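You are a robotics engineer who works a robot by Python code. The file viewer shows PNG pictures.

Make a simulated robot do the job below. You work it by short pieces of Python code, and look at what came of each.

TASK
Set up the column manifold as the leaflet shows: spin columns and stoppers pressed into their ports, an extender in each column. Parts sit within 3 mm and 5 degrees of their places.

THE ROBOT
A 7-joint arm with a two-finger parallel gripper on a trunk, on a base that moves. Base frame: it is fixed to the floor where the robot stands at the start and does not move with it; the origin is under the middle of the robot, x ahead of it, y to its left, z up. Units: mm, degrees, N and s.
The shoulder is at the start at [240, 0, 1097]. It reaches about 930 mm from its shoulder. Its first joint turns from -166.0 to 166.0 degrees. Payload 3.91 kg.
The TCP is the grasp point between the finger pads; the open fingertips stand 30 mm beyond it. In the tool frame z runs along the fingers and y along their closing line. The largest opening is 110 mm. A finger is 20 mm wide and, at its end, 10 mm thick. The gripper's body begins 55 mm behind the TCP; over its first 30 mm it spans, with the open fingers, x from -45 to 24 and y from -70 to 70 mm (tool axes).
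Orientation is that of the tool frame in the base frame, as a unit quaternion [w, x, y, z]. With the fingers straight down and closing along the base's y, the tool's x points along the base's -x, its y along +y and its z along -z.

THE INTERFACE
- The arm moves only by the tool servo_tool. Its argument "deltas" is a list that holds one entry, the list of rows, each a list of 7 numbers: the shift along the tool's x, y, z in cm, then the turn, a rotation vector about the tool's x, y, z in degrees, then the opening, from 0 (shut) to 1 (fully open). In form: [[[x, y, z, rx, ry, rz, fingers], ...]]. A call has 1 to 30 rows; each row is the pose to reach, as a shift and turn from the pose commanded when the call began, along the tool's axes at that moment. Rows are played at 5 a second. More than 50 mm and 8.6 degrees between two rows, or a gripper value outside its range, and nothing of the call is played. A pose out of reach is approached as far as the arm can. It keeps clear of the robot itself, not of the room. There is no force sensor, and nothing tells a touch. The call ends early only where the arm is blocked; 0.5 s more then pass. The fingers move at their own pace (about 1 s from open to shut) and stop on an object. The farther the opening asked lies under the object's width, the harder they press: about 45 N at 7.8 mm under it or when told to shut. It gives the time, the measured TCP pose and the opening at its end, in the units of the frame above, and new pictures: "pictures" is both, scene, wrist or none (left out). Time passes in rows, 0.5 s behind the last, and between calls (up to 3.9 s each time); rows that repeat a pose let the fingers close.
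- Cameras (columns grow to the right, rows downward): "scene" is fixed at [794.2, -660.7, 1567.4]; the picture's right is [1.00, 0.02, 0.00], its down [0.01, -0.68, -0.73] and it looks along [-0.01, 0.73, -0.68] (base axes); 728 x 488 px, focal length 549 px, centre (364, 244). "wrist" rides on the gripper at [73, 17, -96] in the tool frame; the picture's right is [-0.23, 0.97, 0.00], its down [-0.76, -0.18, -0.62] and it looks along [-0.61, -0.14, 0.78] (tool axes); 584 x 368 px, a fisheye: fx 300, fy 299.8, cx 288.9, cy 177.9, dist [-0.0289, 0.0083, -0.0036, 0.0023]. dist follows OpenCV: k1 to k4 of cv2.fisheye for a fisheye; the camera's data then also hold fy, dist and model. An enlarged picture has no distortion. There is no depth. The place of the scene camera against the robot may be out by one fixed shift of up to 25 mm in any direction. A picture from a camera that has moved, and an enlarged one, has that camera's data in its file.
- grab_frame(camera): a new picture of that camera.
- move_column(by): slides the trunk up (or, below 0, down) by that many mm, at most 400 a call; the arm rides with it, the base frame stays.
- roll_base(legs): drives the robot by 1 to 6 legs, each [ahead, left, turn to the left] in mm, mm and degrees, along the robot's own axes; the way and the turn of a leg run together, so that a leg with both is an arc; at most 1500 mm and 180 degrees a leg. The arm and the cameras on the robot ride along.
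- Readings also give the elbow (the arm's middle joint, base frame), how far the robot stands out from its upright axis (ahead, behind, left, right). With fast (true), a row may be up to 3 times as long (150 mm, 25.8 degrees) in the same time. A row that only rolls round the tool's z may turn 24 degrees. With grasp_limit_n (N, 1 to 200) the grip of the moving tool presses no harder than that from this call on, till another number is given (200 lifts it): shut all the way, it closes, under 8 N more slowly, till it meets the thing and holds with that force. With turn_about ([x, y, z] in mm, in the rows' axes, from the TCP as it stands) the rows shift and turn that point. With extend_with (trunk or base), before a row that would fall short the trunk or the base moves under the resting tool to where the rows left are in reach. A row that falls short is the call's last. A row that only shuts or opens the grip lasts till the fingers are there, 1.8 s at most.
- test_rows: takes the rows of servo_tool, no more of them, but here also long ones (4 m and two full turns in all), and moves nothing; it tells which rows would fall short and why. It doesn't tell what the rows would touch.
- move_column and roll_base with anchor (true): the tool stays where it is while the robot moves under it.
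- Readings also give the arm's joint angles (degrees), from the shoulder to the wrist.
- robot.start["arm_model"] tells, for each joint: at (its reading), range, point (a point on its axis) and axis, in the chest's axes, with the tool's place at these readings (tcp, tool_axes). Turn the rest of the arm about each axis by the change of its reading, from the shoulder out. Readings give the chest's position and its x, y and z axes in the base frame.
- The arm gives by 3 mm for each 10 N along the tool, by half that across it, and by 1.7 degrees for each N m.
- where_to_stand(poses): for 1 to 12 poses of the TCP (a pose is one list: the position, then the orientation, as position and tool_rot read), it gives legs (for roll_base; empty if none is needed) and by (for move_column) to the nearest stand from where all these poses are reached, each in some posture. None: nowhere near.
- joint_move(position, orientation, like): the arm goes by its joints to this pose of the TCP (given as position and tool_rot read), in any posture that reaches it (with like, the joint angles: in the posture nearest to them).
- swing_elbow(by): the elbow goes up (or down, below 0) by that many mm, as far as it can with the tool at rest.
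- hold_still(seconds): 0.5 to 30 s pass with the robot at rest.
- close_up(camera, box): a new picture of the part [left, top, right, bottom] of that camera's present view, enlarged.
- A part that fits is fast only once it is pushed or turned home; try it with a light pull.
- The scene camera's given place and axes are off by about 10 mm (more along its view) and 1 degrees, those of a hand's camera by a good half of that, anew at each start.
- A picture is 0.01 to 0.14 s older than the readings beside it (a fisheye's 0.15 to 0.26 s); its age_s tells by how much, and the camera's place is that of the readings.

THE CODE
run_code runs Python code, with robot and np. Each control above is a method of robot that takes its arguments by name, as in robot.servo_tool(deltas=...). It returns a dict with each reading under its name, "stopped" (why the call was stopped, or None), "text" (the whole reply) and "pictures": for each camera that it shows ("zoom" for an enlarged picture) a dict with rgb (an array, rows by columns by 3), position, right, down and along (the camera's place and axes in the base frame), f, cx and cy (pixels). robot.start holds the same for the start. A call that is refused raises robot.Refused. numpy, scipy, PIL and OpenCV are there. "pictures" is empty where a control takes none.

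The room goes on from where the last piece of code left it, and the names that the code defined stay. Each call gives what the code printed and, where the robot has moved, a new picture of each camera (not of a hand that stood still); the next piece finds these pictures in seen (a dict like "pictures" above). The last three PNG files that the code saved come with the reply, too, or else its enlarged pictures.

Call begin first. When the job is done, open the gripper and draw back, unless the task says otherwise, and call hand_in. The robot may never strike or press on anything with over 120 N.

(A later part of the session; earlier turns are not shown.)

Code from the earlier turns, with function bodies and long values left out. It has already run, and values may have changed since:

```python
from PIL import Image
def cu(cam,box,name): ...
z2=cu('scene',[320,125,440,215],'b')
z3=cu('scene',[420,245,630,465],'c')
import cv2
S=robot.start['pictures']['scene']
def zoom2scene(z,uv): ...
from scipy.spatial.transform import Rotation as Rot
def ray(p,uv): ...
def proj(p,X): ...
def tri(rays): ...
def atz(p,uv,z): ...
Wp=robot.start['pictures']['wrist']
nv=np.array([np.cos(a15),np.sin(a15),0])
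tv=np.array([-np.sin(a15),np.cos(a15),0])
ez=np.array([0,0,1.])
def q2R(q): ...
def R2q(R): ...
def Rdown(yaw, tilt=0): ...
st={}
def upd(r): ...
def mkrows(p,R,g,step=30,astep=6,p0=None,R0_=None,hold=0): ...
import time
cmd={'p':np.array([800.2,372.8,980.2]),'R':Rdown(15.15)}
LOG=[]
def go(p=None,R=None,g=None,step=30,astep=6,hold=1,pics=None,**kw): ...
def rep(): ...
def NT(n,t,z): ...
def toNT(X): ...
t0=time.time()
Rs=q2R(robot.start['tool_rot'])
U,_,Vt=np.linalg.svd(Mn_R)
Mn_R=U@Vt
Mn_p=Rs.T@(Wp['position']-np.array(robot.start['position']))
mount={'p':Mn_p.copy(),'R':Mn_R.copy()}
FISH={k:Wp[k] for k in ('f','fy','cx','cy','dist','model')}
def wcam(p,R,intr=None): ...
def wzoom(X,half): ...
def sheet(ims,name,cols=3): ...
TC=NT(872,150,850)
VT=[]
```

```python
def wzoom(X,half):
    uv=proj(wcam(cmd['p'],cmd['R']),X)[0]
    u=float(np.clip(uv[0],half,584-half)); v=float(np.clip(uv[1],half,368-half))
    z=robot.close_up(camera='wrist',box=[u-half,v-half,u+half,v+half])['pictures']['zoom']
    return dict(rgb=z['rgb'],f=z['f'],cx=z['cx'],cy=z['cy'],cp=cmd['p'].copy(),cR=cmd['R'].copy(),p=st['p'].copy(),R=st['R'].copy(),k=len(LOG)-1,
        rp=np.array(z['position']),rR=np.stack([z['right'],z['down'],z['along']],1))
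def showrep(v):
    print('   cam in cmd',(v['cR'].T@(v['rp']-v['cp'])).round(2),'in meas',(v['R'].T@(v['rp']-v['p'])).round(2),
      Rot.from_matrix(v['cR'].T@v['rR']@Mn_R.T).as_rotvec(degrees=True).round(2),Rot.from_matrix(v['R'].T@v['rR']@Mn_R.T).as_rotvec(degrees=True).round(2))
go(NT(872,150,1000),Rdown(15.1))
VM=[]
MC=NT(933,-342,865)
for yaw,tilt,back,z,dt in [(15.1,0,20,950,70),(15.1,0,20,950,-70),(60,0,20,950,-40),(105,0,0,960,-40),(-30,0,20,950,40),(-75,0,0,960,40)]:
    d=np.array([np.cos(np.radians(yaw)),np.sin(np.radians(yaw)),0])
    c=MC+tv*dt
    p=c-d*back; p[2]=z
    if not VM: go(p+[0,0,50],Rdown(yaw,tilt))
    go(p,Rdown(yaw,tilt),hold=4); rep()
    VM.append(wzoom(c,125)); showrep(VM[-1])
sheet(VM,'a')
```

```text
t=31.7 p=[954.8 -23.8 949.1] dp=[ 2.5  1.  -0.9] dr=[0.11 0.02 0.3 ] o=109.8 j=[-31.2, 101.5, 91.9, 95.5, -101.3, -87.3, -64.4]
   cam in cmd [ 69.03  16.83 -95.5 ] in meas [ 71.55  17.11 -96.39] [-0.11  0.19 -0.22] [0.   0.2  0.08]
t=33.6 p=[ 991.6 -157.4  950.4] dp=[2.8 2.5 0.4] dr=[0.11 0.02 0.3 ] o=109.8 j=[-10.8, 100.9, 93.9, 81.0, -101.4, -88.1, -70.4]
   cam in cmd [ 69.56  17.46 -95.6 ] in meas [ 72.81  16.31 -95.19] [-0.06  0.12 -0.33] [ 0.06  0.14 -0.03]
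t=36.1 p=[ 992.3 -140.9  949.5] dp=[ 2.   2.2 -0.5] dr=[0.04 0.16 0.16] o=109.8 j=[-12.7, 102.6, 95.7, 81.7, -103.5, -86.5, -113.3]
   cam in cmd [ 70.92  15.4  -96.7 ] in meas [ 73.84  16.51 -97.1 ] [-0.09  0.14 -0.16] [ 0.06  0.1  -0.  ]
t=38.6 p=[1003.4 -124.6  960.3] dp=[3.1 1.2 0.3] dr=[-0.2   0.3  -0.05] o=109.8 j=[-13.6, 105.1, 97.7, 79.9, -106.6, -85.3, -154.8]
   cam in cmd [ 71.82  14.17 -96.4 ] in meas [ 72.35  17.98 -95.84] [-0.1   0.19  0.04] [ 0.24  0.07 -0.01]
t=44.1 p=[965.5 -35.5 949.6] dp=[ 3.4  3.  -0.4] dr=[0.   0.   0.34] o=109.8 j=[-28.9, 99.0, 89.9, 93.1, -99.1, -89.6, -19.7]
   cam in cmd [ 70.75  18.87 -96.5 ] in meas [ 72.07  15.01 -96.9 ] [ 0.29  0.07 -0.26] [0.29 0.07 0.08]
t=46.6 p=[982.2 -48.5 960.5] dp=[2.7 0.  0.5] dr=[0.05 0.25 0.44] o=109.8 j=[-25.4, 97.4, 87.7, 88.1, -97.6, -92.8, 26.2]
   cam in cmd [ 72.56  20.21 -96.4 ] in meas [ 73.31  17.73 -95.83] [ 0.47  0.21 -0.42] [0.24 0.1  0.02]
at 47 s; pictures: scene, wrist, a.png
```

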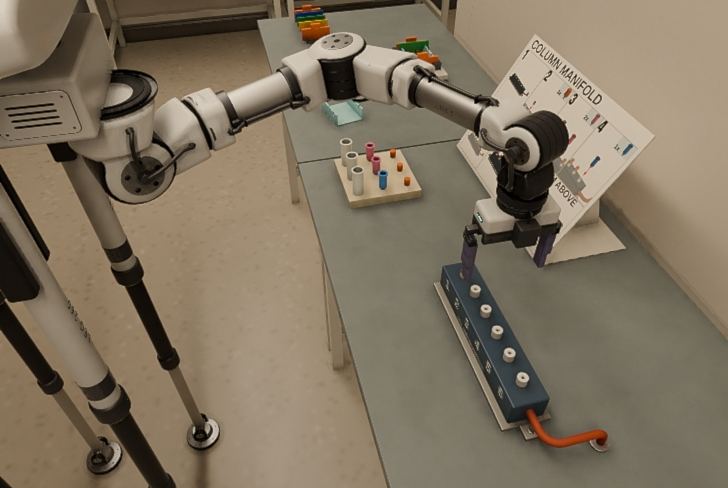

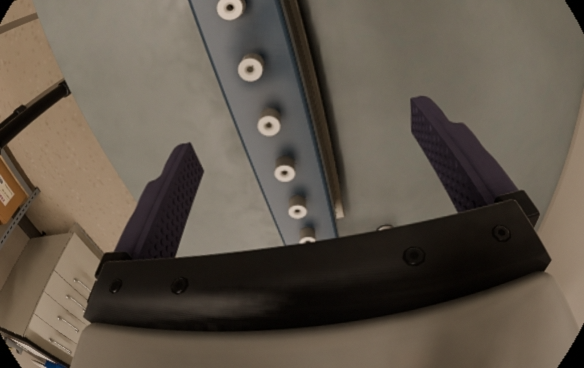

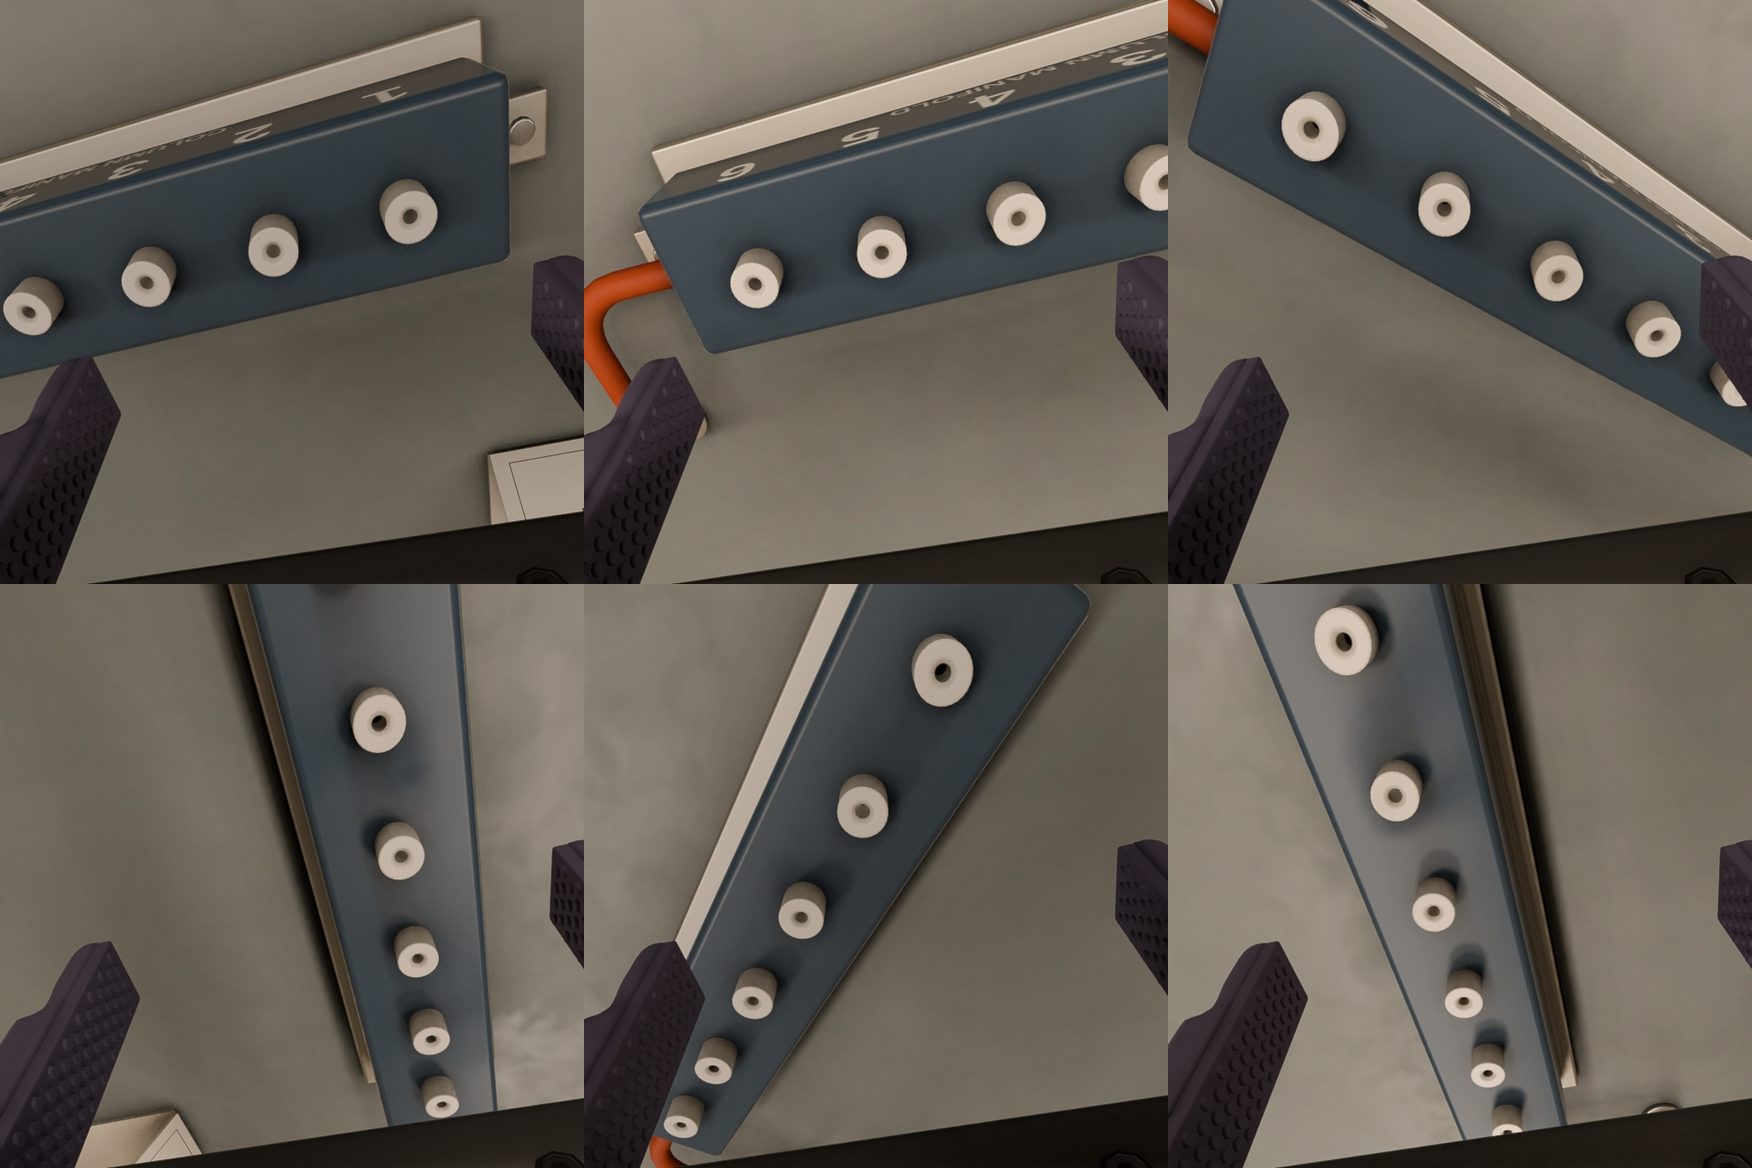

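```python
from scipy.optimize import least_squares
from scipy.ndimage import map_coordinates, gaussian_filter
# rigid alignment of my commanded chain to the readings
def fit_chain(logs):
    c0=np.mean([l['cp'] for l in logs],0)
    def f(x):
        Q=Rot.from_rotvec(x[3:],degrees=True).as_matrix(); o=[]
        for l in logs:
            o+=list((Q@(l['cp']-c0)+c0+x[:3]-l['p'])/0.6)+list(Rot.from_matrix(Q@l['cR']@l['R'].T).as_rotvec(degrees=True)/0.12)
        return np.array(o)
    s=least_squares(f,np.zeros(6)); e=f(s.x).reshape(-1,6)
    print('chain',s.x.round(2),'rms',(e.std(0)*[.6,.6,.6,.12,.12,.12]).round(2))
    Q=Rot.from_rotvec(s.x[3:],degrees=True).as_matrix()
    return Q,c0+s.x[:3]-Q@c0
Q,q0=fit_chain(LOG)
for v in VT+VM+LOG:
    v['cp']=Q@v['cp']+q0; v['cR']=Q@v['cR']
cmd['p']=Q@cmd['p']+q0; cmd['R']=Q@cmd['R']
obsT=[dict(c0=(98,291),c1=(248,257),c2=(412,215),e1=(185,80),s0=(167,375),s1=(286,350),s2=(414,323),k0=(143,409),k1=(468,341)),
dict(c0=(763,145),c1=(917,235),c2=(1045,311),e0=(1048,77),s0=(712,262),s1=(837,326),s2=(945,379),k0=(642,267),k1=(953,418)),
dict(c0=(1543,101),c1=(1567,276),c2=(1583,399),s0=(1368,138),s1=(1414,284),s2=(1449,392),k0=(1280,68),k1=(1414,422)),
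dict(c0=(195,735),c1=(325,818),c2=(443,895),e1=(425,661),s0=(148,858),s1=(256,923),s2=(358,984),k0=(88,871),k1=(368,1035)),
dict(c2=(874,773),c1=(794,906),c0=(735,1008),e2=(691,680),e1=(629,855),s2=(997,830),s1=(915,936),s0=(851,1018),k1=(1081,792),k0=(868,1049)),
dict(c2=(1353,842),c1=(1402,971),c0=(1438,1067),e0=(1318,1118),s2=(1509,777),s1=(1533,908),s0=(1552,1006),k1=(1564,671),k0=(1603,1015))]
obsM=[dict(p1=(410,215),p2=(273,250),p3=(146,283),p4=(28,312)),dict(p6=(755,284),p5=(881,252),p4=(1018,217)),
dict(p6=(1311,129),p5=(1444,208),p4=(1558,277),p3=(1657,336)),dict(p6=(379,722),p5=(401,856),p4=(418,958),p3=(431,1039),p2=(442,1105)),
dict(p1=(942,672),p2=(862,811),p3=(801,917),p4=(753,1001),p5=(713,1069),p6=(681,1124)),dict(p2=(1344,641),p3=(1395,796),p4=(1434,911),p5=(1464,1001),p6=(1488,1073))]
V=VT+VM
for v,o in zip(V,obsT+obsM): v['obs']={k:np.array(u)%584 for k,u in o.items()}
def vcam(v): return wcam(v.get('bp',v['cp']),v.get('bR',v['cR']),v)
names=sorted({k for v in V for k in v['obs']})
L={}
for k in names:
    rs=[ray(vcam(v),v['obs'][k]) for v in V if k in v['obs']]
    if len(rs)>1:
        X,e=tri(rs); L[k]=X; print(k,toNT(X).round(1),np.round(e,1))
```

```text
chain [1.93 1.34 0.37 0.01 0.19 0.22] rms [0.78 0.85 0.51 0.11 0.17 0.17]
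c0 [840.5  85.9 860.6] [ 4.6  5.8  9.2  5.8  7.7 11.6]
c1 [838.6 140.7 861.7] [ 4.3  6.1  9.2  5.8  7.6 11.8]
c2 [836.8 194.8 862.5] [ 4.   6.2  8.9  5.3  8.2 11.6]
e0 [797.7 121.6 915.9] [19.4 19.4]
e1 [785.3 142.4 883. ] [2.1 6.  7. ]
k0 [920.6  64.5 820.1] [ 4.3  5.4  9.3  6.2  7.4 11.6]
k1 [914.3 221.7 824.6] [ 3.3  5.9  8.6  5.2  7.4 12.1]
p1 [ 911.4 -229.1  868.5] [3.6 3.6]
p2 [ 908.4 -258.1  888.6] [12.   9.1 11.2 24.2]
p3 [ 908.8 -302.9  876. ] [ 8.7 16.7 15.2 11.8 24.1]
p4 [ 910.  -348.5  873.1] [ 6.2 11.6 14.3 20.3 10.  24.1]
p5 [ 910.9 -390.3  872.2] [12.7 16.  21.5 10.2 20.8]
p6 [ 911.5 -432.   873.9] [12.4 16.9 21.1  8.7 19.5]
s0 [895.4  88.4 834.8] [ 4.2  5.2  8.5  5.8  7.2 11.6]
s1 [893.2 142.9 837.2] [ 3.9  5.5  8.3  5.5  7.4 11.5]
s2 [891.  196.6 838.8] [ 3.6  6.1  8.3  5.4  7.6 12. ]
at 47 s; pictures: none, as the robot has not moved
```

```python
V[1]['obs']['e1']=V[1]['obs'].pop('e0')
o=V[11]['obs']; V[11]['obs']={f'p{int(k[1])-1}':u for k,u in o.items()}
L['e0']=NT(783,87,883); L['e2']=NT(783,197,883)
def BA(V,L,sp=0.3,sr=0.1,spx=1.0,fixmount=False):
    names=[k for k in sorted(L) if sum(k in v['obs'] for v in V)>1]
    m0p,m0R=mount['p'].copy(),mount['R'].copy()
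    def unpack(x):
        mount['p']=m0p+x[:3]; mount['R']=Rot.from_rotvec(x[3:6],degrees=True).as_matrix()@m0R
        for i,v in enumerate(V):
            y=x[6+6*i:12+6*i]; v['bp']=v['cp']+y[:3]; v['bR']=Rot.from_rotvec(y[3:],degrees=True).as_matrix()@v['cR']
        return {k:x[6+6*len(V)+3*i:][:3] for i,k in enumerate(names)}
    def f(x):
        P=unpack(x); o=[x[:6]*(1e3 if fixmount else 0.05)]
        for i,v in enumerate(V):
            y=x[6+6*i:12+6*i]; o+=[y[:3]/sp,y[3:]/sr]; c=vcam(v)
            ks=[k for k in v['obs'] if k in P]
            o.append(((proj(c,np.array([P[k] for k in ks]))-np.array([v['obs'][k] for k in ks]))/spx).ravel())
        return np.concatenate(o)
    x0=np.concatenate([np.zeros(6+6*len(V))]+[L[k] for k in names])
    s=least_squares(f,x0,loss='soft_l1',f_scale=2); P=unpack(s.x); L.update({k:p.copy() for k,p in P.items()})
    cov=np.linalg.inv(s.jac.T@s.jac)
    print('mount',mount['p'].round(2),Rot.from_matrix(mount['R']@Mn_R.T).as_rotvec(degrees=True).round(2),'sd',np.sqrt(np.diag(cov))[:6].round(2))
    for i,v in enumerate(V):
        c=vcam(v); print(i,s.x[6+6*i:12+6*i].round(2),{k:round(float(np.linalg.norm(proj(c,P[k])[0]-u)),1) for k,u in v['obs'].items() if k in P})
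    for k in names: print(k,toNT(L[k]).round(2))
BA(V,L)
```

```text
mount [ 74.23  13.01 -97.53] [0.52 0.07 0.73] sd [0.79 0.76 2.12 0.15 0.18 0.25]
0 [ 0.38 -0.04  0.47 -0.03 -0.1   0.06] {'c0': 1.7, 'c1': 1.8, 'c2': 0.5, 'e1': 0.8, 's0': 1.3, 's1': 1.1, 's2': 0.5, 'k0': 0.7, 'k1': 1.1}
1 [ 0.3  -0.25 -0.03  0.   -0.04 -0.02] {'c0': 1.0, 'c1': 0.7, 'c2': 1.0, 's0': 1.0, 's1': 0.5, 's2': 1.2, 'k0': 0.1, 'k1': 0.2, 'e1': 0.6}
2 [-0.67 -0.   -0.06 -0.04  0.13 -0.04] {'c0': 1.2, 'c1': 0.6, 'c2': 0.7, 's0': 1.8, 's1': 1.6, 's2': 0.9, 'k0': 0.6, 'k1': 0.6}
3 [-0.02  0.05 -0.02 -0.01 -0.   -0.02] {'c0': 0.6, 'c1': 0.5, 'c2': 0.3, 'e1': 0.7, 's0': 0.9, 's1': 0.5, 's2': 0.8, 'k0': 0.6, 'k1': 0.2}
4 [-0.17 -0.04  0.03  0.02  0.01  0.06] {'c2': 1.1, 'c1': 1.0, 'c0': 0.7, 'e1': 1.1, 's2': 0.3, 's1': 0.5, 's0': 0.9, 'k1': 0.2, 'k0': 0.7}
5 [ 0.04  0.29 -0.33  0.08 -0.01 -0.04] {'c2': 0.8, 'c1': 0.7, 'c0': 1.1, 's2': 0.1, 's1': 0.5, 's0': 0.0, 'k1': 0.4, 'k0': 0.5}
6 [ 0.3   0.04 -0.12  0.02 -0.04  0.02] {'p1': 1.4, 'p2': 0.5, 'p3': 0.7, 'p4': 0.9}
7 [-0.22  0.27 -0.07  0.05  0.03 -0.01] {'p6': 0.5, 'p5': 0.5, 'p4': 0.3}
8 [-0.35  1.26  0.05  0.09  0.05  0.02] {'p6': 0.6, 'p5': 0.8, 'p4': 0.7, 'p3': 0.4}
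9 [  9.85 -39.51  -0.57  -0.2   -0.19  -0.05] {'p6': 0.8, 'p5': 1.2, 'p4': 1.1, 'p3': 1.0, 'p2': 0.9}
10 [ 0.09  0.16  0.23 -0.03 -0.02  0.  ] {'p1': 1.0, 'p2': 0.2, 'p3': 0.4, 'p4': 0.8, 'p5': 0.2, 'p6': 0.9}
11 [-0.71 -0.51  0.4  -0.11  0.1   0.03] {'p1': 0.5, 'p2': 1.1, 'p3': 0.7, 'p4': 0.8, 'p5': 0.6}
c0 [839.44  79.76 859.81]
c1 [838.39 135.41 859.95]
c2 [837.51 190.86 859.78]
e1 [782.43 134.77 877.95]
k0 [920.36  56.69 819.61]
k1 [917.67 217.15 819.7 ]
p1 [ 907.2  -235.3   868.52]
p2 [ 907.61 -279.23  870.1 ]
p3 [ 908.48 -323.3   869.92]
p4 [ 909.08 -367.39  870.  ]
p5 [ 909.72 -411.21  870.26]
p6 [ 910.46 -454.73  870.39]
s0 [895.26  81.3  834.25]
s1 [894.09 136.51 835.17]
s2 [893.02 191.56 835.27]
at 47 s; pictures: none, as the robot has not moved
```

```python
o=V[9]['obs']; V[9]['obs']={f'p{int(k[1])-1}':u for k,u in o.items()}
def circ(C,r,n=72,ax=None):
    a=np.linspace(0,2*np.pi,n,endpoint=False)
    if ax is None: e1,e2=np.array([1.,0,0]),np.array([0,1.,0])
    else:
        e1=np.cross([0,1.,0],ax); e1/=np.linalg.norm(e1); e2=np.cross(ax,e1)
    return C+r*(np.outer(np.cos(a),e1)+np.outer(np.sin(a),e2))
def edge_circle(img,cam,C,r,pol,w=1.2,n=72,it=3,chan=None):
    g=gaussian_filter((img.astype(float).mean(2) if chan is None else img.astype(float)@np.array(chan)),0.8)
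    C=np.array(C,float)
    a=np.linspace(0,2*np.pi,n,endpoint=False); D=np.stack([np.cos(a),np.sin(a),0*a],1)
    for i in range(it):
        s=np.linspace(-w,w,49)
        P=C+D[:,None,:]*(r+s)[None,:,None]
        uv=proj(cam,P.reshape(-1,3)).reshape(n,-1,2)
        I=map_coordinates(g,[uv[...,1],uv[...,0]],order=1,mode='constant',cval=np.nan)
        G=np.gradient(I,axis=1)*pol
        ok=~np.isnan(G).any(1); G=np.nan_to_num(G)
        j=G[:,1:-1].argmax(1)+1; ar=np.arange(n); m=G[ar,j]
        den=G[ar,j-1]-2*m+G[ar,j+1]; off=np.where(den<0,0.5*(G[ar,j-1]-G[ar,j+1])/np.minimum(den,-1e-9),0).clip(-1,1)
        rr=r+s[j]+off*(s[1]-s[0]); ok&=(m>0.15*np.percentile(m,80))&(j>1)&(j<47)
        if ok.sum()<15: return None
        E=(C+D*rr[:,None])[ok]
        so=least_squares(lambda x:np.linalg.norm(E[:,:2]-x[:2],axis=1)-x[2],[C[0],C[1],r],loss='cauchy',f_scale=0.08)
        C[:2]=so.x[:2]; r=so.x[2]; w=max(0.6,w*0.7)
    return dict(C=C,r=r,E=E,uv=proj(cam,C)[0],inl=float(np.mean(np.abs(so.fun)<0.15)*ok.mean()))
def draw(img,cam,pts,col=(0,255,0),sc=1):
    for u in proj(cam,pts):
        cv2.circle(img,(int(round(u[0]*sc*16)),int(round(u[1]*sc*16))),12,col,-1,cv2.LINE_AA,4)
import io,contextlib
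with contextlib.redirect_stdout(io.StringIO()): BA(V,L)
RAD=dict(p=(7.0,-1,None),c=(7.0,1,None),e=(12.5,-1,None),s=(5.5,-1,None))
ims=[]
for i,v in enumerate(V):
    c=vcam(v); im=v['rgb'].copy(); s=''
    for k in v['obs']:
        if k[0] not in RAD: continue
        r0,pol,ch=RAD[k[0]]
        e=edge_circle(v['rgb'],c,atz(c,v['obs'][k],L[k][2]),r0,pol,w=1.5,chan=ch)
        if e: s+=f" {k}:r{e['r']:.2f} i{e['inl']:.2f} d{np.linalg.norm(e['uv']-v['obs'][k]):.1f}"; draw(im,c,e['E'])
    print(i,s); ims.append(im)
sheet(ims[:6],'a'); sheet(ims[6:],'b')
```

```text
0  c0:r7.14 i0.89 d3.5 c1:r7.15 i0.96 d0.5 c2:r7.16 i0.94 d1.7 e1:r13.49 i0.97 d7.6 s0:r5.99 i0.29 d4.0 s1:r5.91 i0.32 d2.1 s2:r5.90 i0.29 d0.9
1  c0:r7.24 i0.93 d1.5 c1:r7.18 i0.96 d2.8 c2:r7.17 i0.81 d2.7 s0:r6.05 i0.54 d1.3 s1:r5.99 i0.43 d0.5 s2:r5.95 i0.31 d2.9 e1:r13.59 i0.93 d4.4
2  c0:r7.27 i0.86 d2.6 c1:r7.19 i0.90 d1.8 c2:r7.18 i0.81 d2.4 s0:r5.80 i0.61 d0.8 s1:r6.04 i0.54 d0.6 s2:r5.87 i0.40 d1.2
3  c0:r7.22 i0.83 d0.7 c1:r7.19 i0.76 d1.1 c2:r7.18 i0.90 d1.0 e1:r13.46 i0.92 d1.8 s0:r5.87 i0.58 d0.8 s1:r5.94 i0.47 d0.8 s2:r6.02 i0.51 d0.5
4  c2:r7.19 i0.94 d0.9 c1:r7.17 i0.90 d1.2 c0:r7.13 i0.69 d0.9 e2:r13.10 i0.89 d3.5 e1:r13.49 i0.72 d2.1 s2:r6.04 i0.49 d0.7 s1:r5.96 i0.38 d1.1 s0:r5.83 i0.22 d3.0
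5  c2:r7.14 i0.90 d0.6 c1:r7.13 i0.88 d0.5 c0:r7.18 i0.71 d0.9 e0:r13.16 i0.74 d1.2 s2:r5.63 i0.76 d0.8 s1:r5.54 i0.44 d2.2 s0:r5.56 i0.42 d3.8
6  p1:r8.13 i0.92 d2.6 p2:r8.14 i0.94 d2.2 p3:r8.15 i0.83 d1.3 p4:r8.17 i0.69 d2.0
7  p6:r8.13 i0.90 d1.8 p5:r8.11 i0.94 d1.9 p4:r8.10 i0.86 d2.8
8  p6:r8.09 i0.96 d1.7 p5:r8.09 i0.89 d2.2 p4:r8.10 i0.94 d1.2 p3:r8.14 i0.72 d1.2
9  p5:r8.07 i0.94 d2.1 p4:r8.11 i0.94 d1.8 p3:r8.14 i0.64 d2.1 p2:r8.13 i0.72 d1.8 p1:r8.18 i0.61 d1.1
10  p1:r8.07 i0.93 d1.5 p2:r8.08 i0.94 d1.5 p3:r8.07 i0.89 d1.8 p4:r8.08 i0.81 d2.0 p5:r8.08 i0.64 d1.7 p6:r8.16 i0.58 d2.7
11  p1:r7.98 i0.94 d1.7 p2:r8.02 i0.93 d0.8 p3:r8.02 i0.88 d1.7 p4:r8.00 i0.83 d1.8 p5:r8.07 i0.72 d2.1
at 47 s; pictures: a.png, b.png
```

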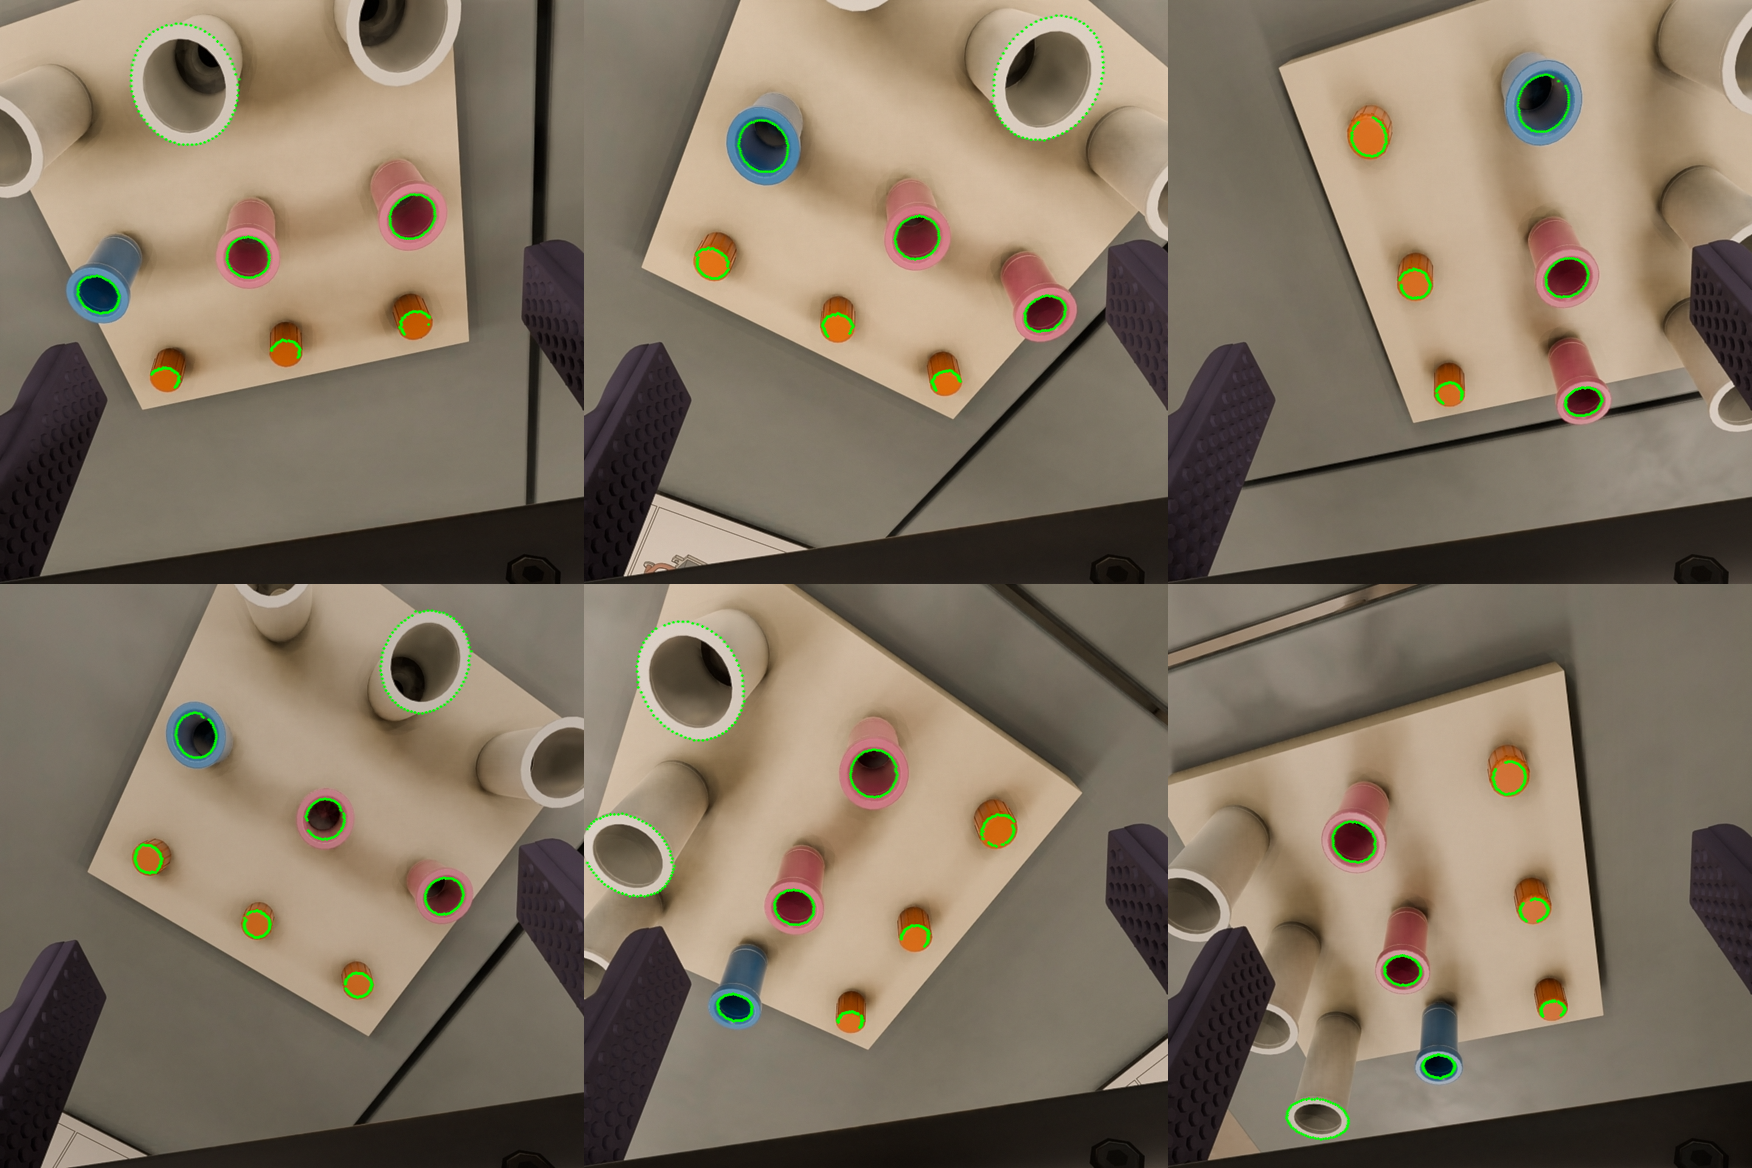

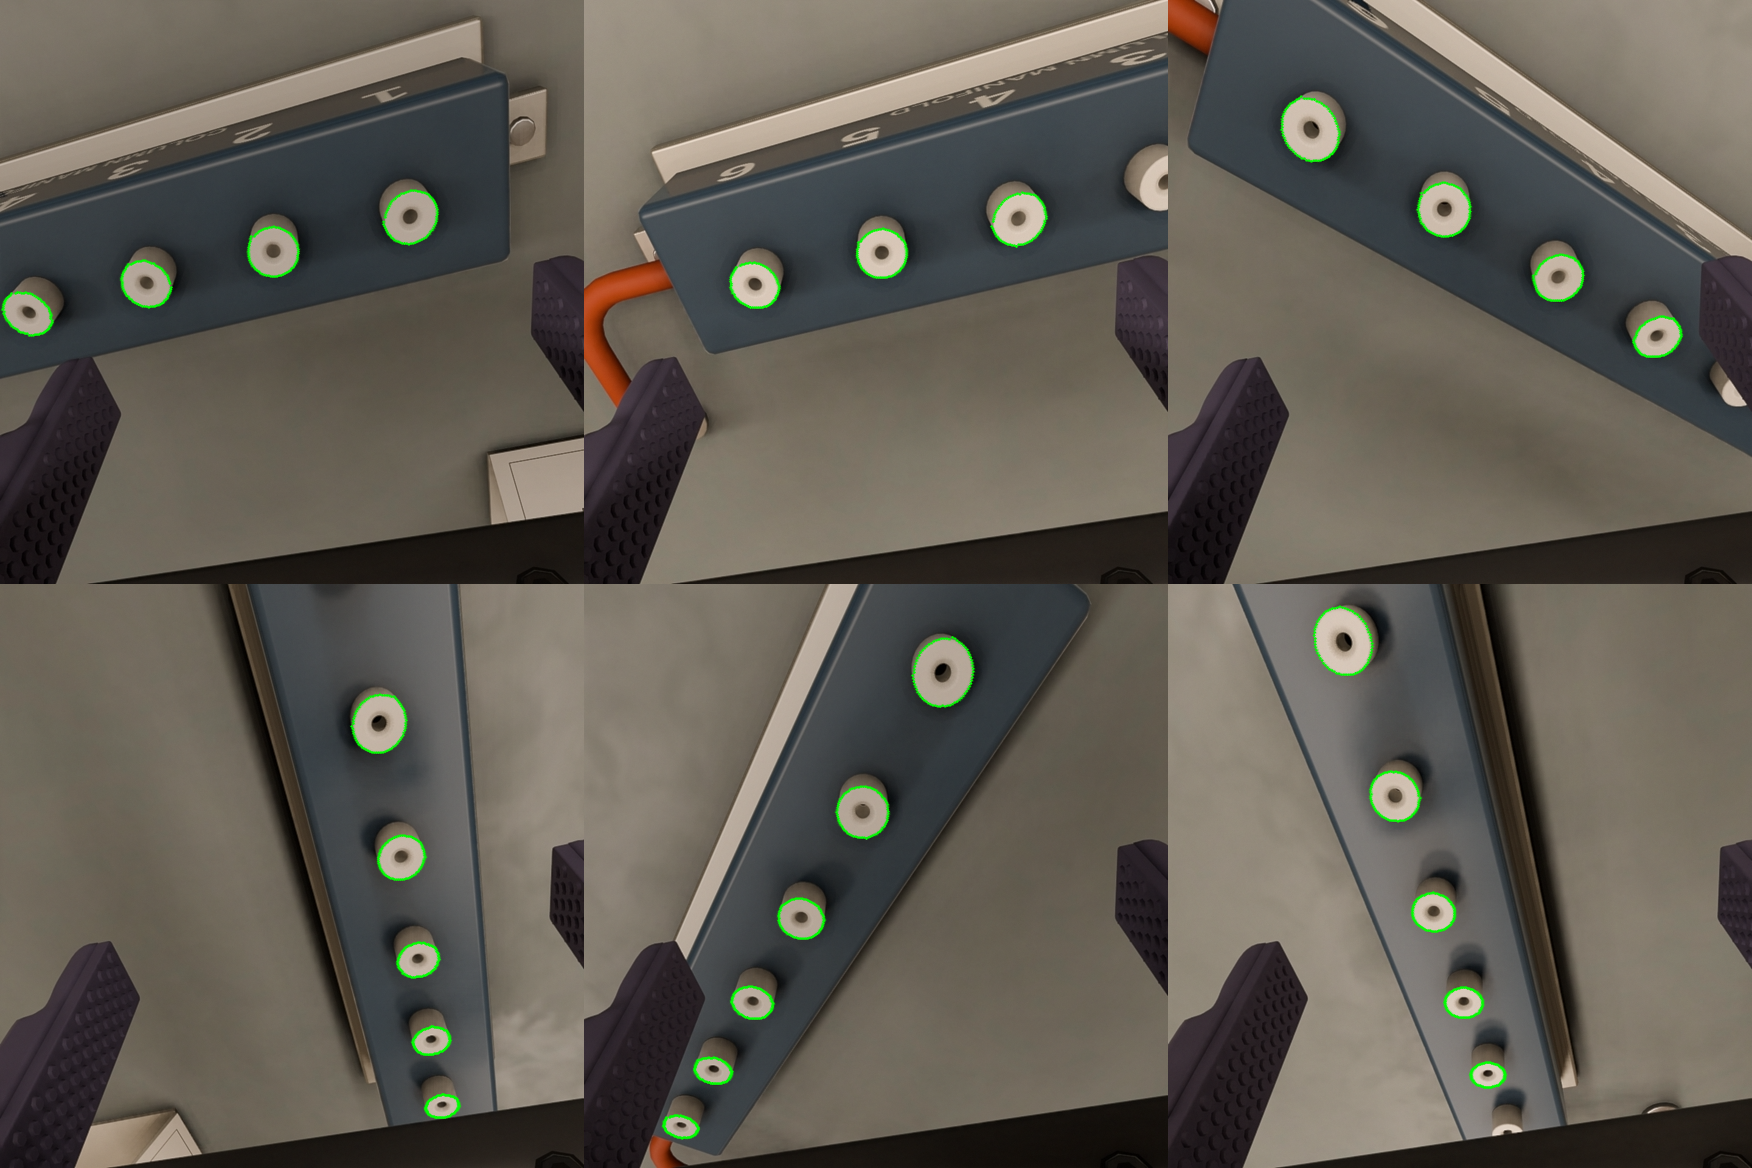

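```python
RAD=dict(p=(8.1,-1,None),c=(7.18,1,None),e=(13.5,-1,None))
L['e0'][2]=L['e2'][2]=L['e1'][2]
def refine(v,keys=None,w=1.2,minin=0.5,useobs=True):
    c=vcam(v); v.setdefault('obs',{}); v.setdefault('rad',{})
    for k in (keys or list(v['obs'])):
        if k[0] not in RAD: continue
        r0,pol,ch=RAD[k[0]]
        C=atz(c,v['obs'][k],L[k][2]) if (useobs and k in v['obs']) else L[k]
        u=proj(c,C)[0]
        if not(0<u[0]<584 and 0<u[1]<584): continue
        e=edge_circle(v['rgb'],c,C,r0,pol,w=w,chan=ch)
        if e and e['inl']>minin and abs(e['r']/r0-1)<0.04: v['obs'][k]=e['uv']; v['rad'][k]=e['r']
        else: v['obs'].pop(k,None)
for v in V: refine(v)
VX=[]
go(NT(909,-300,1010),Rdown(15.1))
for P,yaw,tilt,back,z in [(NT(909,-300,870),15.1,25,50,945),(NT(909,-300,870),15.1,-20,-30,950),(NT(909,-340,870),-75,25,70,950),(NT(909,-300,870),15.1,0,0,915)]:
    d=np.array([np.cos(np.radians(yaw)),np.sin(np.radians(yaw)),0])
    p=P-d*back; p[2]=z
    go(p,Rdown(yaw,tilt),hold=4); rep()
    VX.append(wzoom(P,125))
sheet(VX,'a',2)
```

```text
t=51.9 p=[906.2 -66.  944.2] dp=[-1.3 -0.1 -0.8] dr=[ 0.05 -0.04  0.09] o=109.8 j=[-34.4, 108.6, 95.0, 122.1, -77.6, -75.6, -92.0]
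t=54.4 p=[984. -45. 950.] dp=[-0.7  0.   0. ] dr=[0.1  0.   0.06] o=109.8 j=[-17.9, 99.2, 95.1, 69.5, -116.1, -100.9, -52.7]
t=58.7 p=[947.5 -23.8 950.6] dp=[-0.6  0.   0.6] dr=[ 0.3  -0.   -0.18] o=109.8 j=[-42.6, 87.9, 80.0, 101.6, -102.6, -78.8, 31.3]
t=62.8 p=[955.7 -54.7 914.1] dp=[-0.1 -1.9 -0.9] dr=[ 0.    0.   -0.15] o=109.8 j=[-27.8, 100.0, 93.3, 95.5, -99.6, -85.8, -67.4]
at 63 s; pictures: scene, wrist, a.png
```

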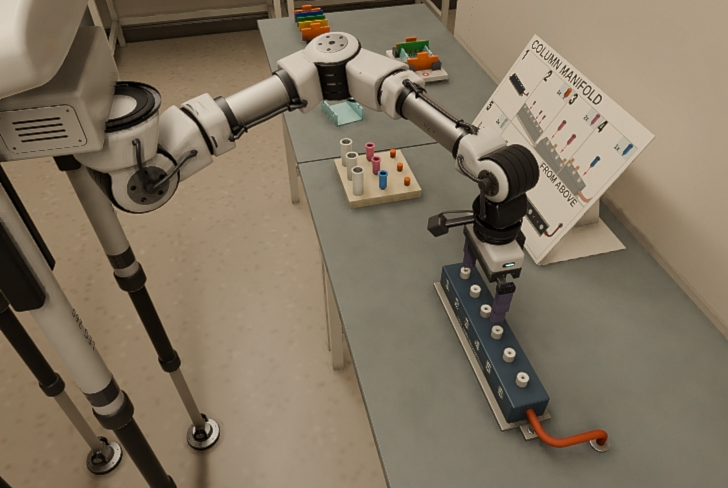

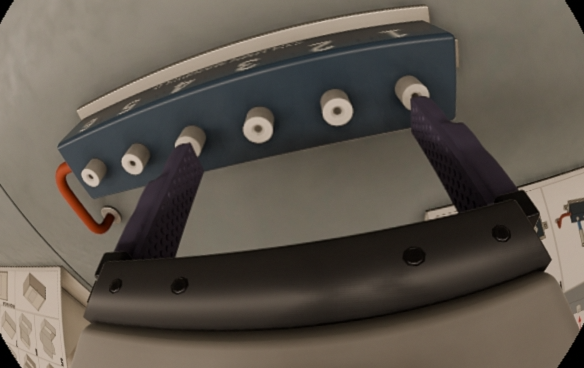

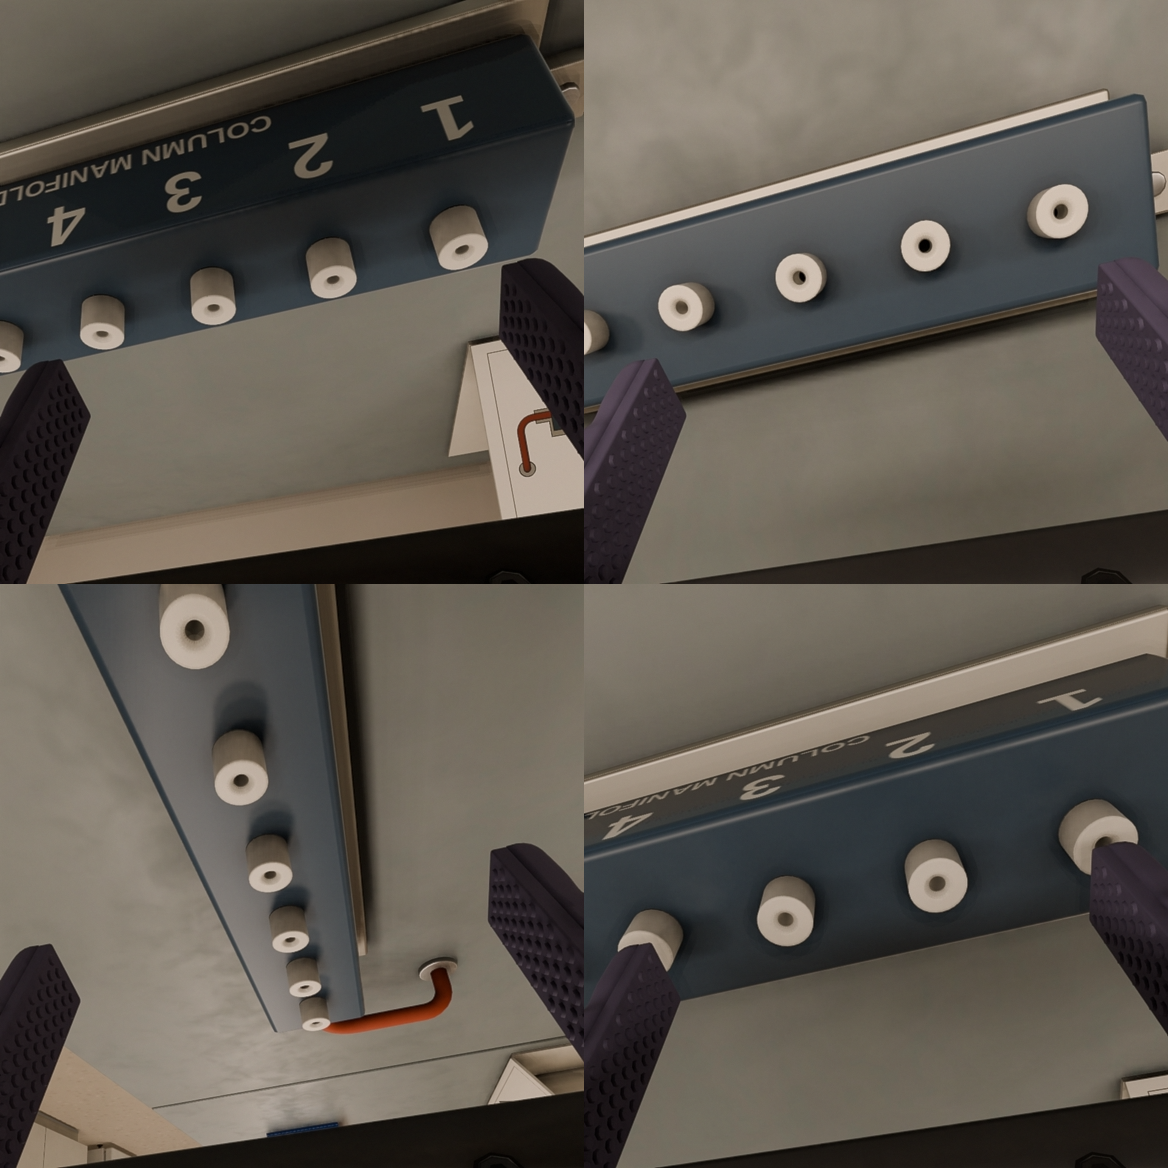

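```python
ox=[dict(p1=(462,250),p2=(333,280),p3=(213,310),p4=(102,335)),dict(p1=(1060,211),p2=(925,246),p3=(799,278),p4=(681,308)),
dict(p1=(194,632),p2=(241,782),p3=(270,876),p4=(290,940),p5=(304,987)),dict(p2=(937,885),p3=(785,920))]
for v,o in zip(VX,ox):
    v['obs']={k:np.array(u)%584 for k,u in o.items()}; refine(v,w=1.5,minin=0.4)
V=VT+VM+VX
for v in VT:
    for k in ('s0','s1','s2'): v.setdefault('sobs',{})[k]=v['obs'].pop(k)
BA(V,L,sp=0.3,sr=0.08,spx=0.5)
for v in V: refine(v,w=0.8,minin=0.4)
print([ {k:round(r,2) for k,r in v['rad'].items()} for v in V])
```

```text
mount [ 73.06  12.6  -97.  ] [0.58 0.25 0.36] sd [0.44 0.42 0.8  0.08 0.09 0.16]
0 [ 0.02  0.03  0.68  0.01 -0.08 -0.04] {'c0': 0.1, 'c1': 0.1, 'c2': 0.2, 'e1': 0.3, 'k0': 0.6, 'k1': 0.6}
1 [ 0.36 -0.38 -0.12  0.02 -0.03 -0.  ] {'c0': 0.3, 'c1': 0.2, 'c2': 0.1, 'k0': 0.3, 'k1': 0.4, 'e1': 0.3}
2 [-0.6   0.1  -0.01 -0.03  0.07 -0.03] {'c0': 0.2, 'c1': 0.3, 'c2': 0.3, 'k0': 0.1, 'k1': 0.6}
3 [ 0.11  0.03 -0.01 -0.02 -0.03 -0.01] {'c0': 0.0, 'c1': 0.3, 'c2': 0.1, 'e1': 0.3, 'k0': 0.3, 'k1': 0.1}
4 [ 0.08 -0.08 -0.07 -0.    0.04  0.13] {'c2': 0.3, 'c1': 0.3, 'c0': 0.5, 'e1': 0.3, 'k1': 0.2, 'k0': 0.4}
5 [-0.09  0.27 -0.28  0.03  0.02 -0.03] {'c2': 0.3, 'c1': 0.2, 'c0': 0.1, 'k1': 0.2, 'k0': 0.1}
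6 [ 0.12 -0.44 -0.6  -0.   -0.01  0.01] {'p1': 0.8, 'p2': 0.2, 'p3': 0.1, 'p4': 0.7}
7 [ 0.05 -0.17 -0.09 -0.02 -0.01  0.01] {'p6': 0.2, 'p5': 0.1, 'p4': 0.3}
8 [ 0.17  0.15  0.26  0.03 -0.01 -0.02] {'p6': 0.1, 'p5': 0.1, 'p4': 0.1, 'p3': 0.3}
9 [-0.14  0.07 -0.03 -0.01  0.01 -0.1 ] {'p5': 0.4, 'p4': 0.2, 'p3': 0.0, 'p2': 0.3, 'p1': 0.4}
10 [ 0.12  0.33  0.16 -0.   -0.02  0.05] {'p1': 0.2, 'p2': 0.2, 'p3': 0.1, 'p4': 0.2, 'p5': 0.2, 'p6': 0.2}
11 [-0.02 -0.17  0.55 -0.03  0.01  0.14] {'p1': 0.5, 'p2': 0.2, 'p3': 0.4, 'p4': 0.5, 'p5': 0.4}
12 [-0.19  0.51 -0.07  0.02  0.02  0.05] {'p1': 0.2, 'p2': 0.1, 'p3': 0.1, 'p4': 0.1}
13 [-0.25  0.22  0.15  0.02  0.03 -0.02] {'p1': 0.3, 'p2': 0.1, 'p3': 0.1, 'p4': 0.2}
14 [ 0.11 -0.02 -0.34  0.06  0.01 -0.08] {'p1': 0.4, 'p2': 0.0, 'p3': 0.3, 'p4': 0.3, 'p5': 0.4}
15 [ 0.02 -0.53 -0.03 -0.02 -0.   -0.01] {'p2': 0.2, 'p3': 0.2}
c0 [840.3   80.37 860.61]
c1 [839.   135.5  860.79]
c2 [837.69 190.5  860.96]
e1 [783.93 134.33 879.98]
k0 [920.88  57.48 819.61]
k1 [916.96 217.11 819.89]
p1 [ 907.27 -235.97  869.55]
p2 [ 908.25 -280.02  869.6 ]
p3 [ 909.25 -324.16  869.55]
p4 [ 910.21 -368.22  869.66]
p5 [ 911.25 -412.13  869.71]
p6 [ 912.17 -456.05  869.8 ]
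[{'c0': np.float64(7.16), 'c1': np.float64(7.15), 'c2': np.float64(7.14), 'e1': np.float64(13.42)}, {'c0': np.float64(7.23), 'c1': np.float64(7.16), 'c2': np.float64(7.13), 'e1': np.float64(13.44)}, {'c0': np.float64(7.25), 'c1': np.float64(7.16), 'c2': np.float64(7.15)}, {'c0': np.float64(7.22), 'c1': np.float64(7.19), 'c2': np.float64(7.16), 'e1': np.float64(13.35)}, {'c2': np.float64(7.17), 'c1': np.float64(7.18), 'c0': np.float64(7.12), 'e2': np.float64(13.52), 'e1': np.float64(13.41)}, {'c2': np.float64(7.15), 'c1': np.float64(7.13), 'c0': np.float64(7.18), 'e0': np.float64(13.62)}, {'p1': np.float64(8.07), 'p2': np.float64(8.09), 'p3': np.float64(8.1), 'p4': np.float64(8.13)}, {'p6': np.float64(8.05), 'p5': np.float64(8.03), 'p4': np.float64(8.02)}, {'p6': np.float64(8.02), 'p5': np.float64(8.03), 'p4': np.float64(8.05), 'p3': np.float64(8.08)}, {'p5': np.float64(8.0), 'p4': np.float64(8.04), 'p3': np.float64(8.08), 'p2': np.float64(8.07), 'p1': np.float64(8.13)}, {'p1': np.float64(8.05), 'p2': np.float64(8.05), 'p3': np.float64(8.05), 'p4': np.float64(8.04), 'p5': np.float64(8.06), 'p6': np.float64(8.12)}, {'p1': np.float64(7.99), 'p2': np.float64(8.01), 'p3': np.float64(7.99), 'p4': np.float64(7.96), 'p5': np.float64(8.01)}, {'p1': np.float64(8.2), 'p2': np.float64(8.19), 'p3': np.float64(8.18), 'p4': np.float64(8.14)}, {'p1': np.float64(8.02), 'p2': np.float64(8.01), 'p3': np.float64(8.05), 'p4': np.float64(8.07)}, {'p1': np.float64(8.05), 'p2': np.float64(8.05), 'p3': np.float64(8.05), 'p4': np.float64(8.06), 'p5': np.float64(8.07)}, {'p2': np.float64(8.08), 'p3': np.float64(8.09)}]
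at 63 s; pictures: none, as the robot has not moved
```

```python
go(NT(909,-300,960),Rdown(15.1),g=0.0,hold=6); rep()
F0=wzoom(cmd['p']+cmd['R']@[0,0,20],50)
def szoom(X,half):
    uv=proj(SC,X)[0]; hw=half*728/488
    u=float(np.clip(uv[0],hw,728-hw)); v=float(np.clip(uv[1],half,488-half))
    z=robot.close_up(camera='scene',box=[u-hw,v-half,u+hw,v+half])['pictures']['zoom']
    return dict(rgb=z['rgb'],f=z['f'],cx=z['cx'],cy=z['cy'],cp=cmd['p'].copy(),cR=cmd['R'].copy())
def scam(z): 
    d=dict(SC); d.update({k:z[k] for k in ('f','cx','cy')}); return d
SC={k:S[k] for k in ('position','right','down','along','f','cx','cy')}
SC0=dict(SC)
sob=[(z3,'p1',(231,55)),(z3,'p2',(253,96)),(z3,'p3',(277,140)),(z3,'p4',(302,187)),(z3,'p5',(329,238)),(z3,'p6',(358,293)),
 (z2,'c2',(310,107)),(z2,'c1',(344,181)),(z2,'c0',(381,259)),(z2,'e1',(211,164)),(z2,'k0',(587,352)),(z2,'k1',(472,135))]
def fit_scene(sob):
    Rc0=np.stack([SC0['right'],SC0['down'],SC0['along']],1); U,_,Vt=np.linalg.svd(Rc0); Rc0=U@Vt
    def f(x):
        Rc=Rot.from_rotvec(x[3:],degrees=True).as_matrix()@Rc0
        SC.update(position=SC0['position']+x[:3],right=Rc[:,0],down=Rc[:,1],along=Rc[:,2])
        return np.concatenate([(proj(scam(z),L[k] if isinstance(k,str) else k)[0]-u) for z,k,u in sob]+[x[:3]/30,x[3:]/2])
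    s=least_squares(f,np.zeros(6),loss='soft_l1'); e=f(s.x); print(s.x.round(2),e[:-6].reshape(-1,2).round(1).tolist())
fit_scene(sob)
for it in range(2):
    nb=[]
    for z,k,u in sob:
        if k[0] in RAD:
            e=edge_circle(z['rgb'],scam(z),atz(scam(z),u,L[k][2]),RAD[k[0]][0],RAD[k[0]][1],w=1.5)
            if e: u=e['uv']
        nb.append((z,k,u))
    sob=nb; fit_scene(sob)
sa=szoom(NT(840,135,845),40)
sb=szoom(cmd['p']-[0,0,20],30)
sheet([F0,sa,sb],'a',2)
```

```text
t=64.5 p=[954.2 -52.4 959.9] dp=[-1.6  0.4 -0.1] dr=[ 0.02 -0.11 -0.17] o=0.0 j=[-28.1, 103.6, 89.7, 94.4, -103.4, -89.1, -66.4]
[ -4.66   3.65 -21.68   0.13  -0.27   1.5 ] [[0.9, 0.1], [0.6, 0.1], [-0.0, 0.2], [-0.0, 0.3], [-0.2, -0.1], [-0.3, -0.6], [0.4, 0.9], [0.1, 0.3], [-0.8, 0.8], [-0.3, -4.9], [-0.0, -0.1], [0.2, -0.7]]
[ -2.73   5.92 -14.1   -0.18   0.16   1.3 ] [[0.4, -0.0], [0.3, -0.1], [0.2, 0.2], [0.0, 0.1], [-0.2, -0.1], [-0.5, -0.3], [0.1, 2.7], [-0.1, -0.2], [-0.1, 0.4], [-0.2, -1.0], [0.5, 0.3], [-0.2, -0.7]]
[ -1.87   5.89 -14.14  -0.17   0.23   1.3 ] [[0.3, -0.0], [0.3, -0.1], [0.2, 0.1], [0.0, 0.1], [-0.2, -0.1], [-0.4, -0.3], [0.1, -0.1], [-0.1, 0.2], [-0.1, 0.7], [-0.3, -0.6], [0.6, 0.4], [-0.2, -0.4]]
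at 65 s; pictures: scene, wrist, a.png
```

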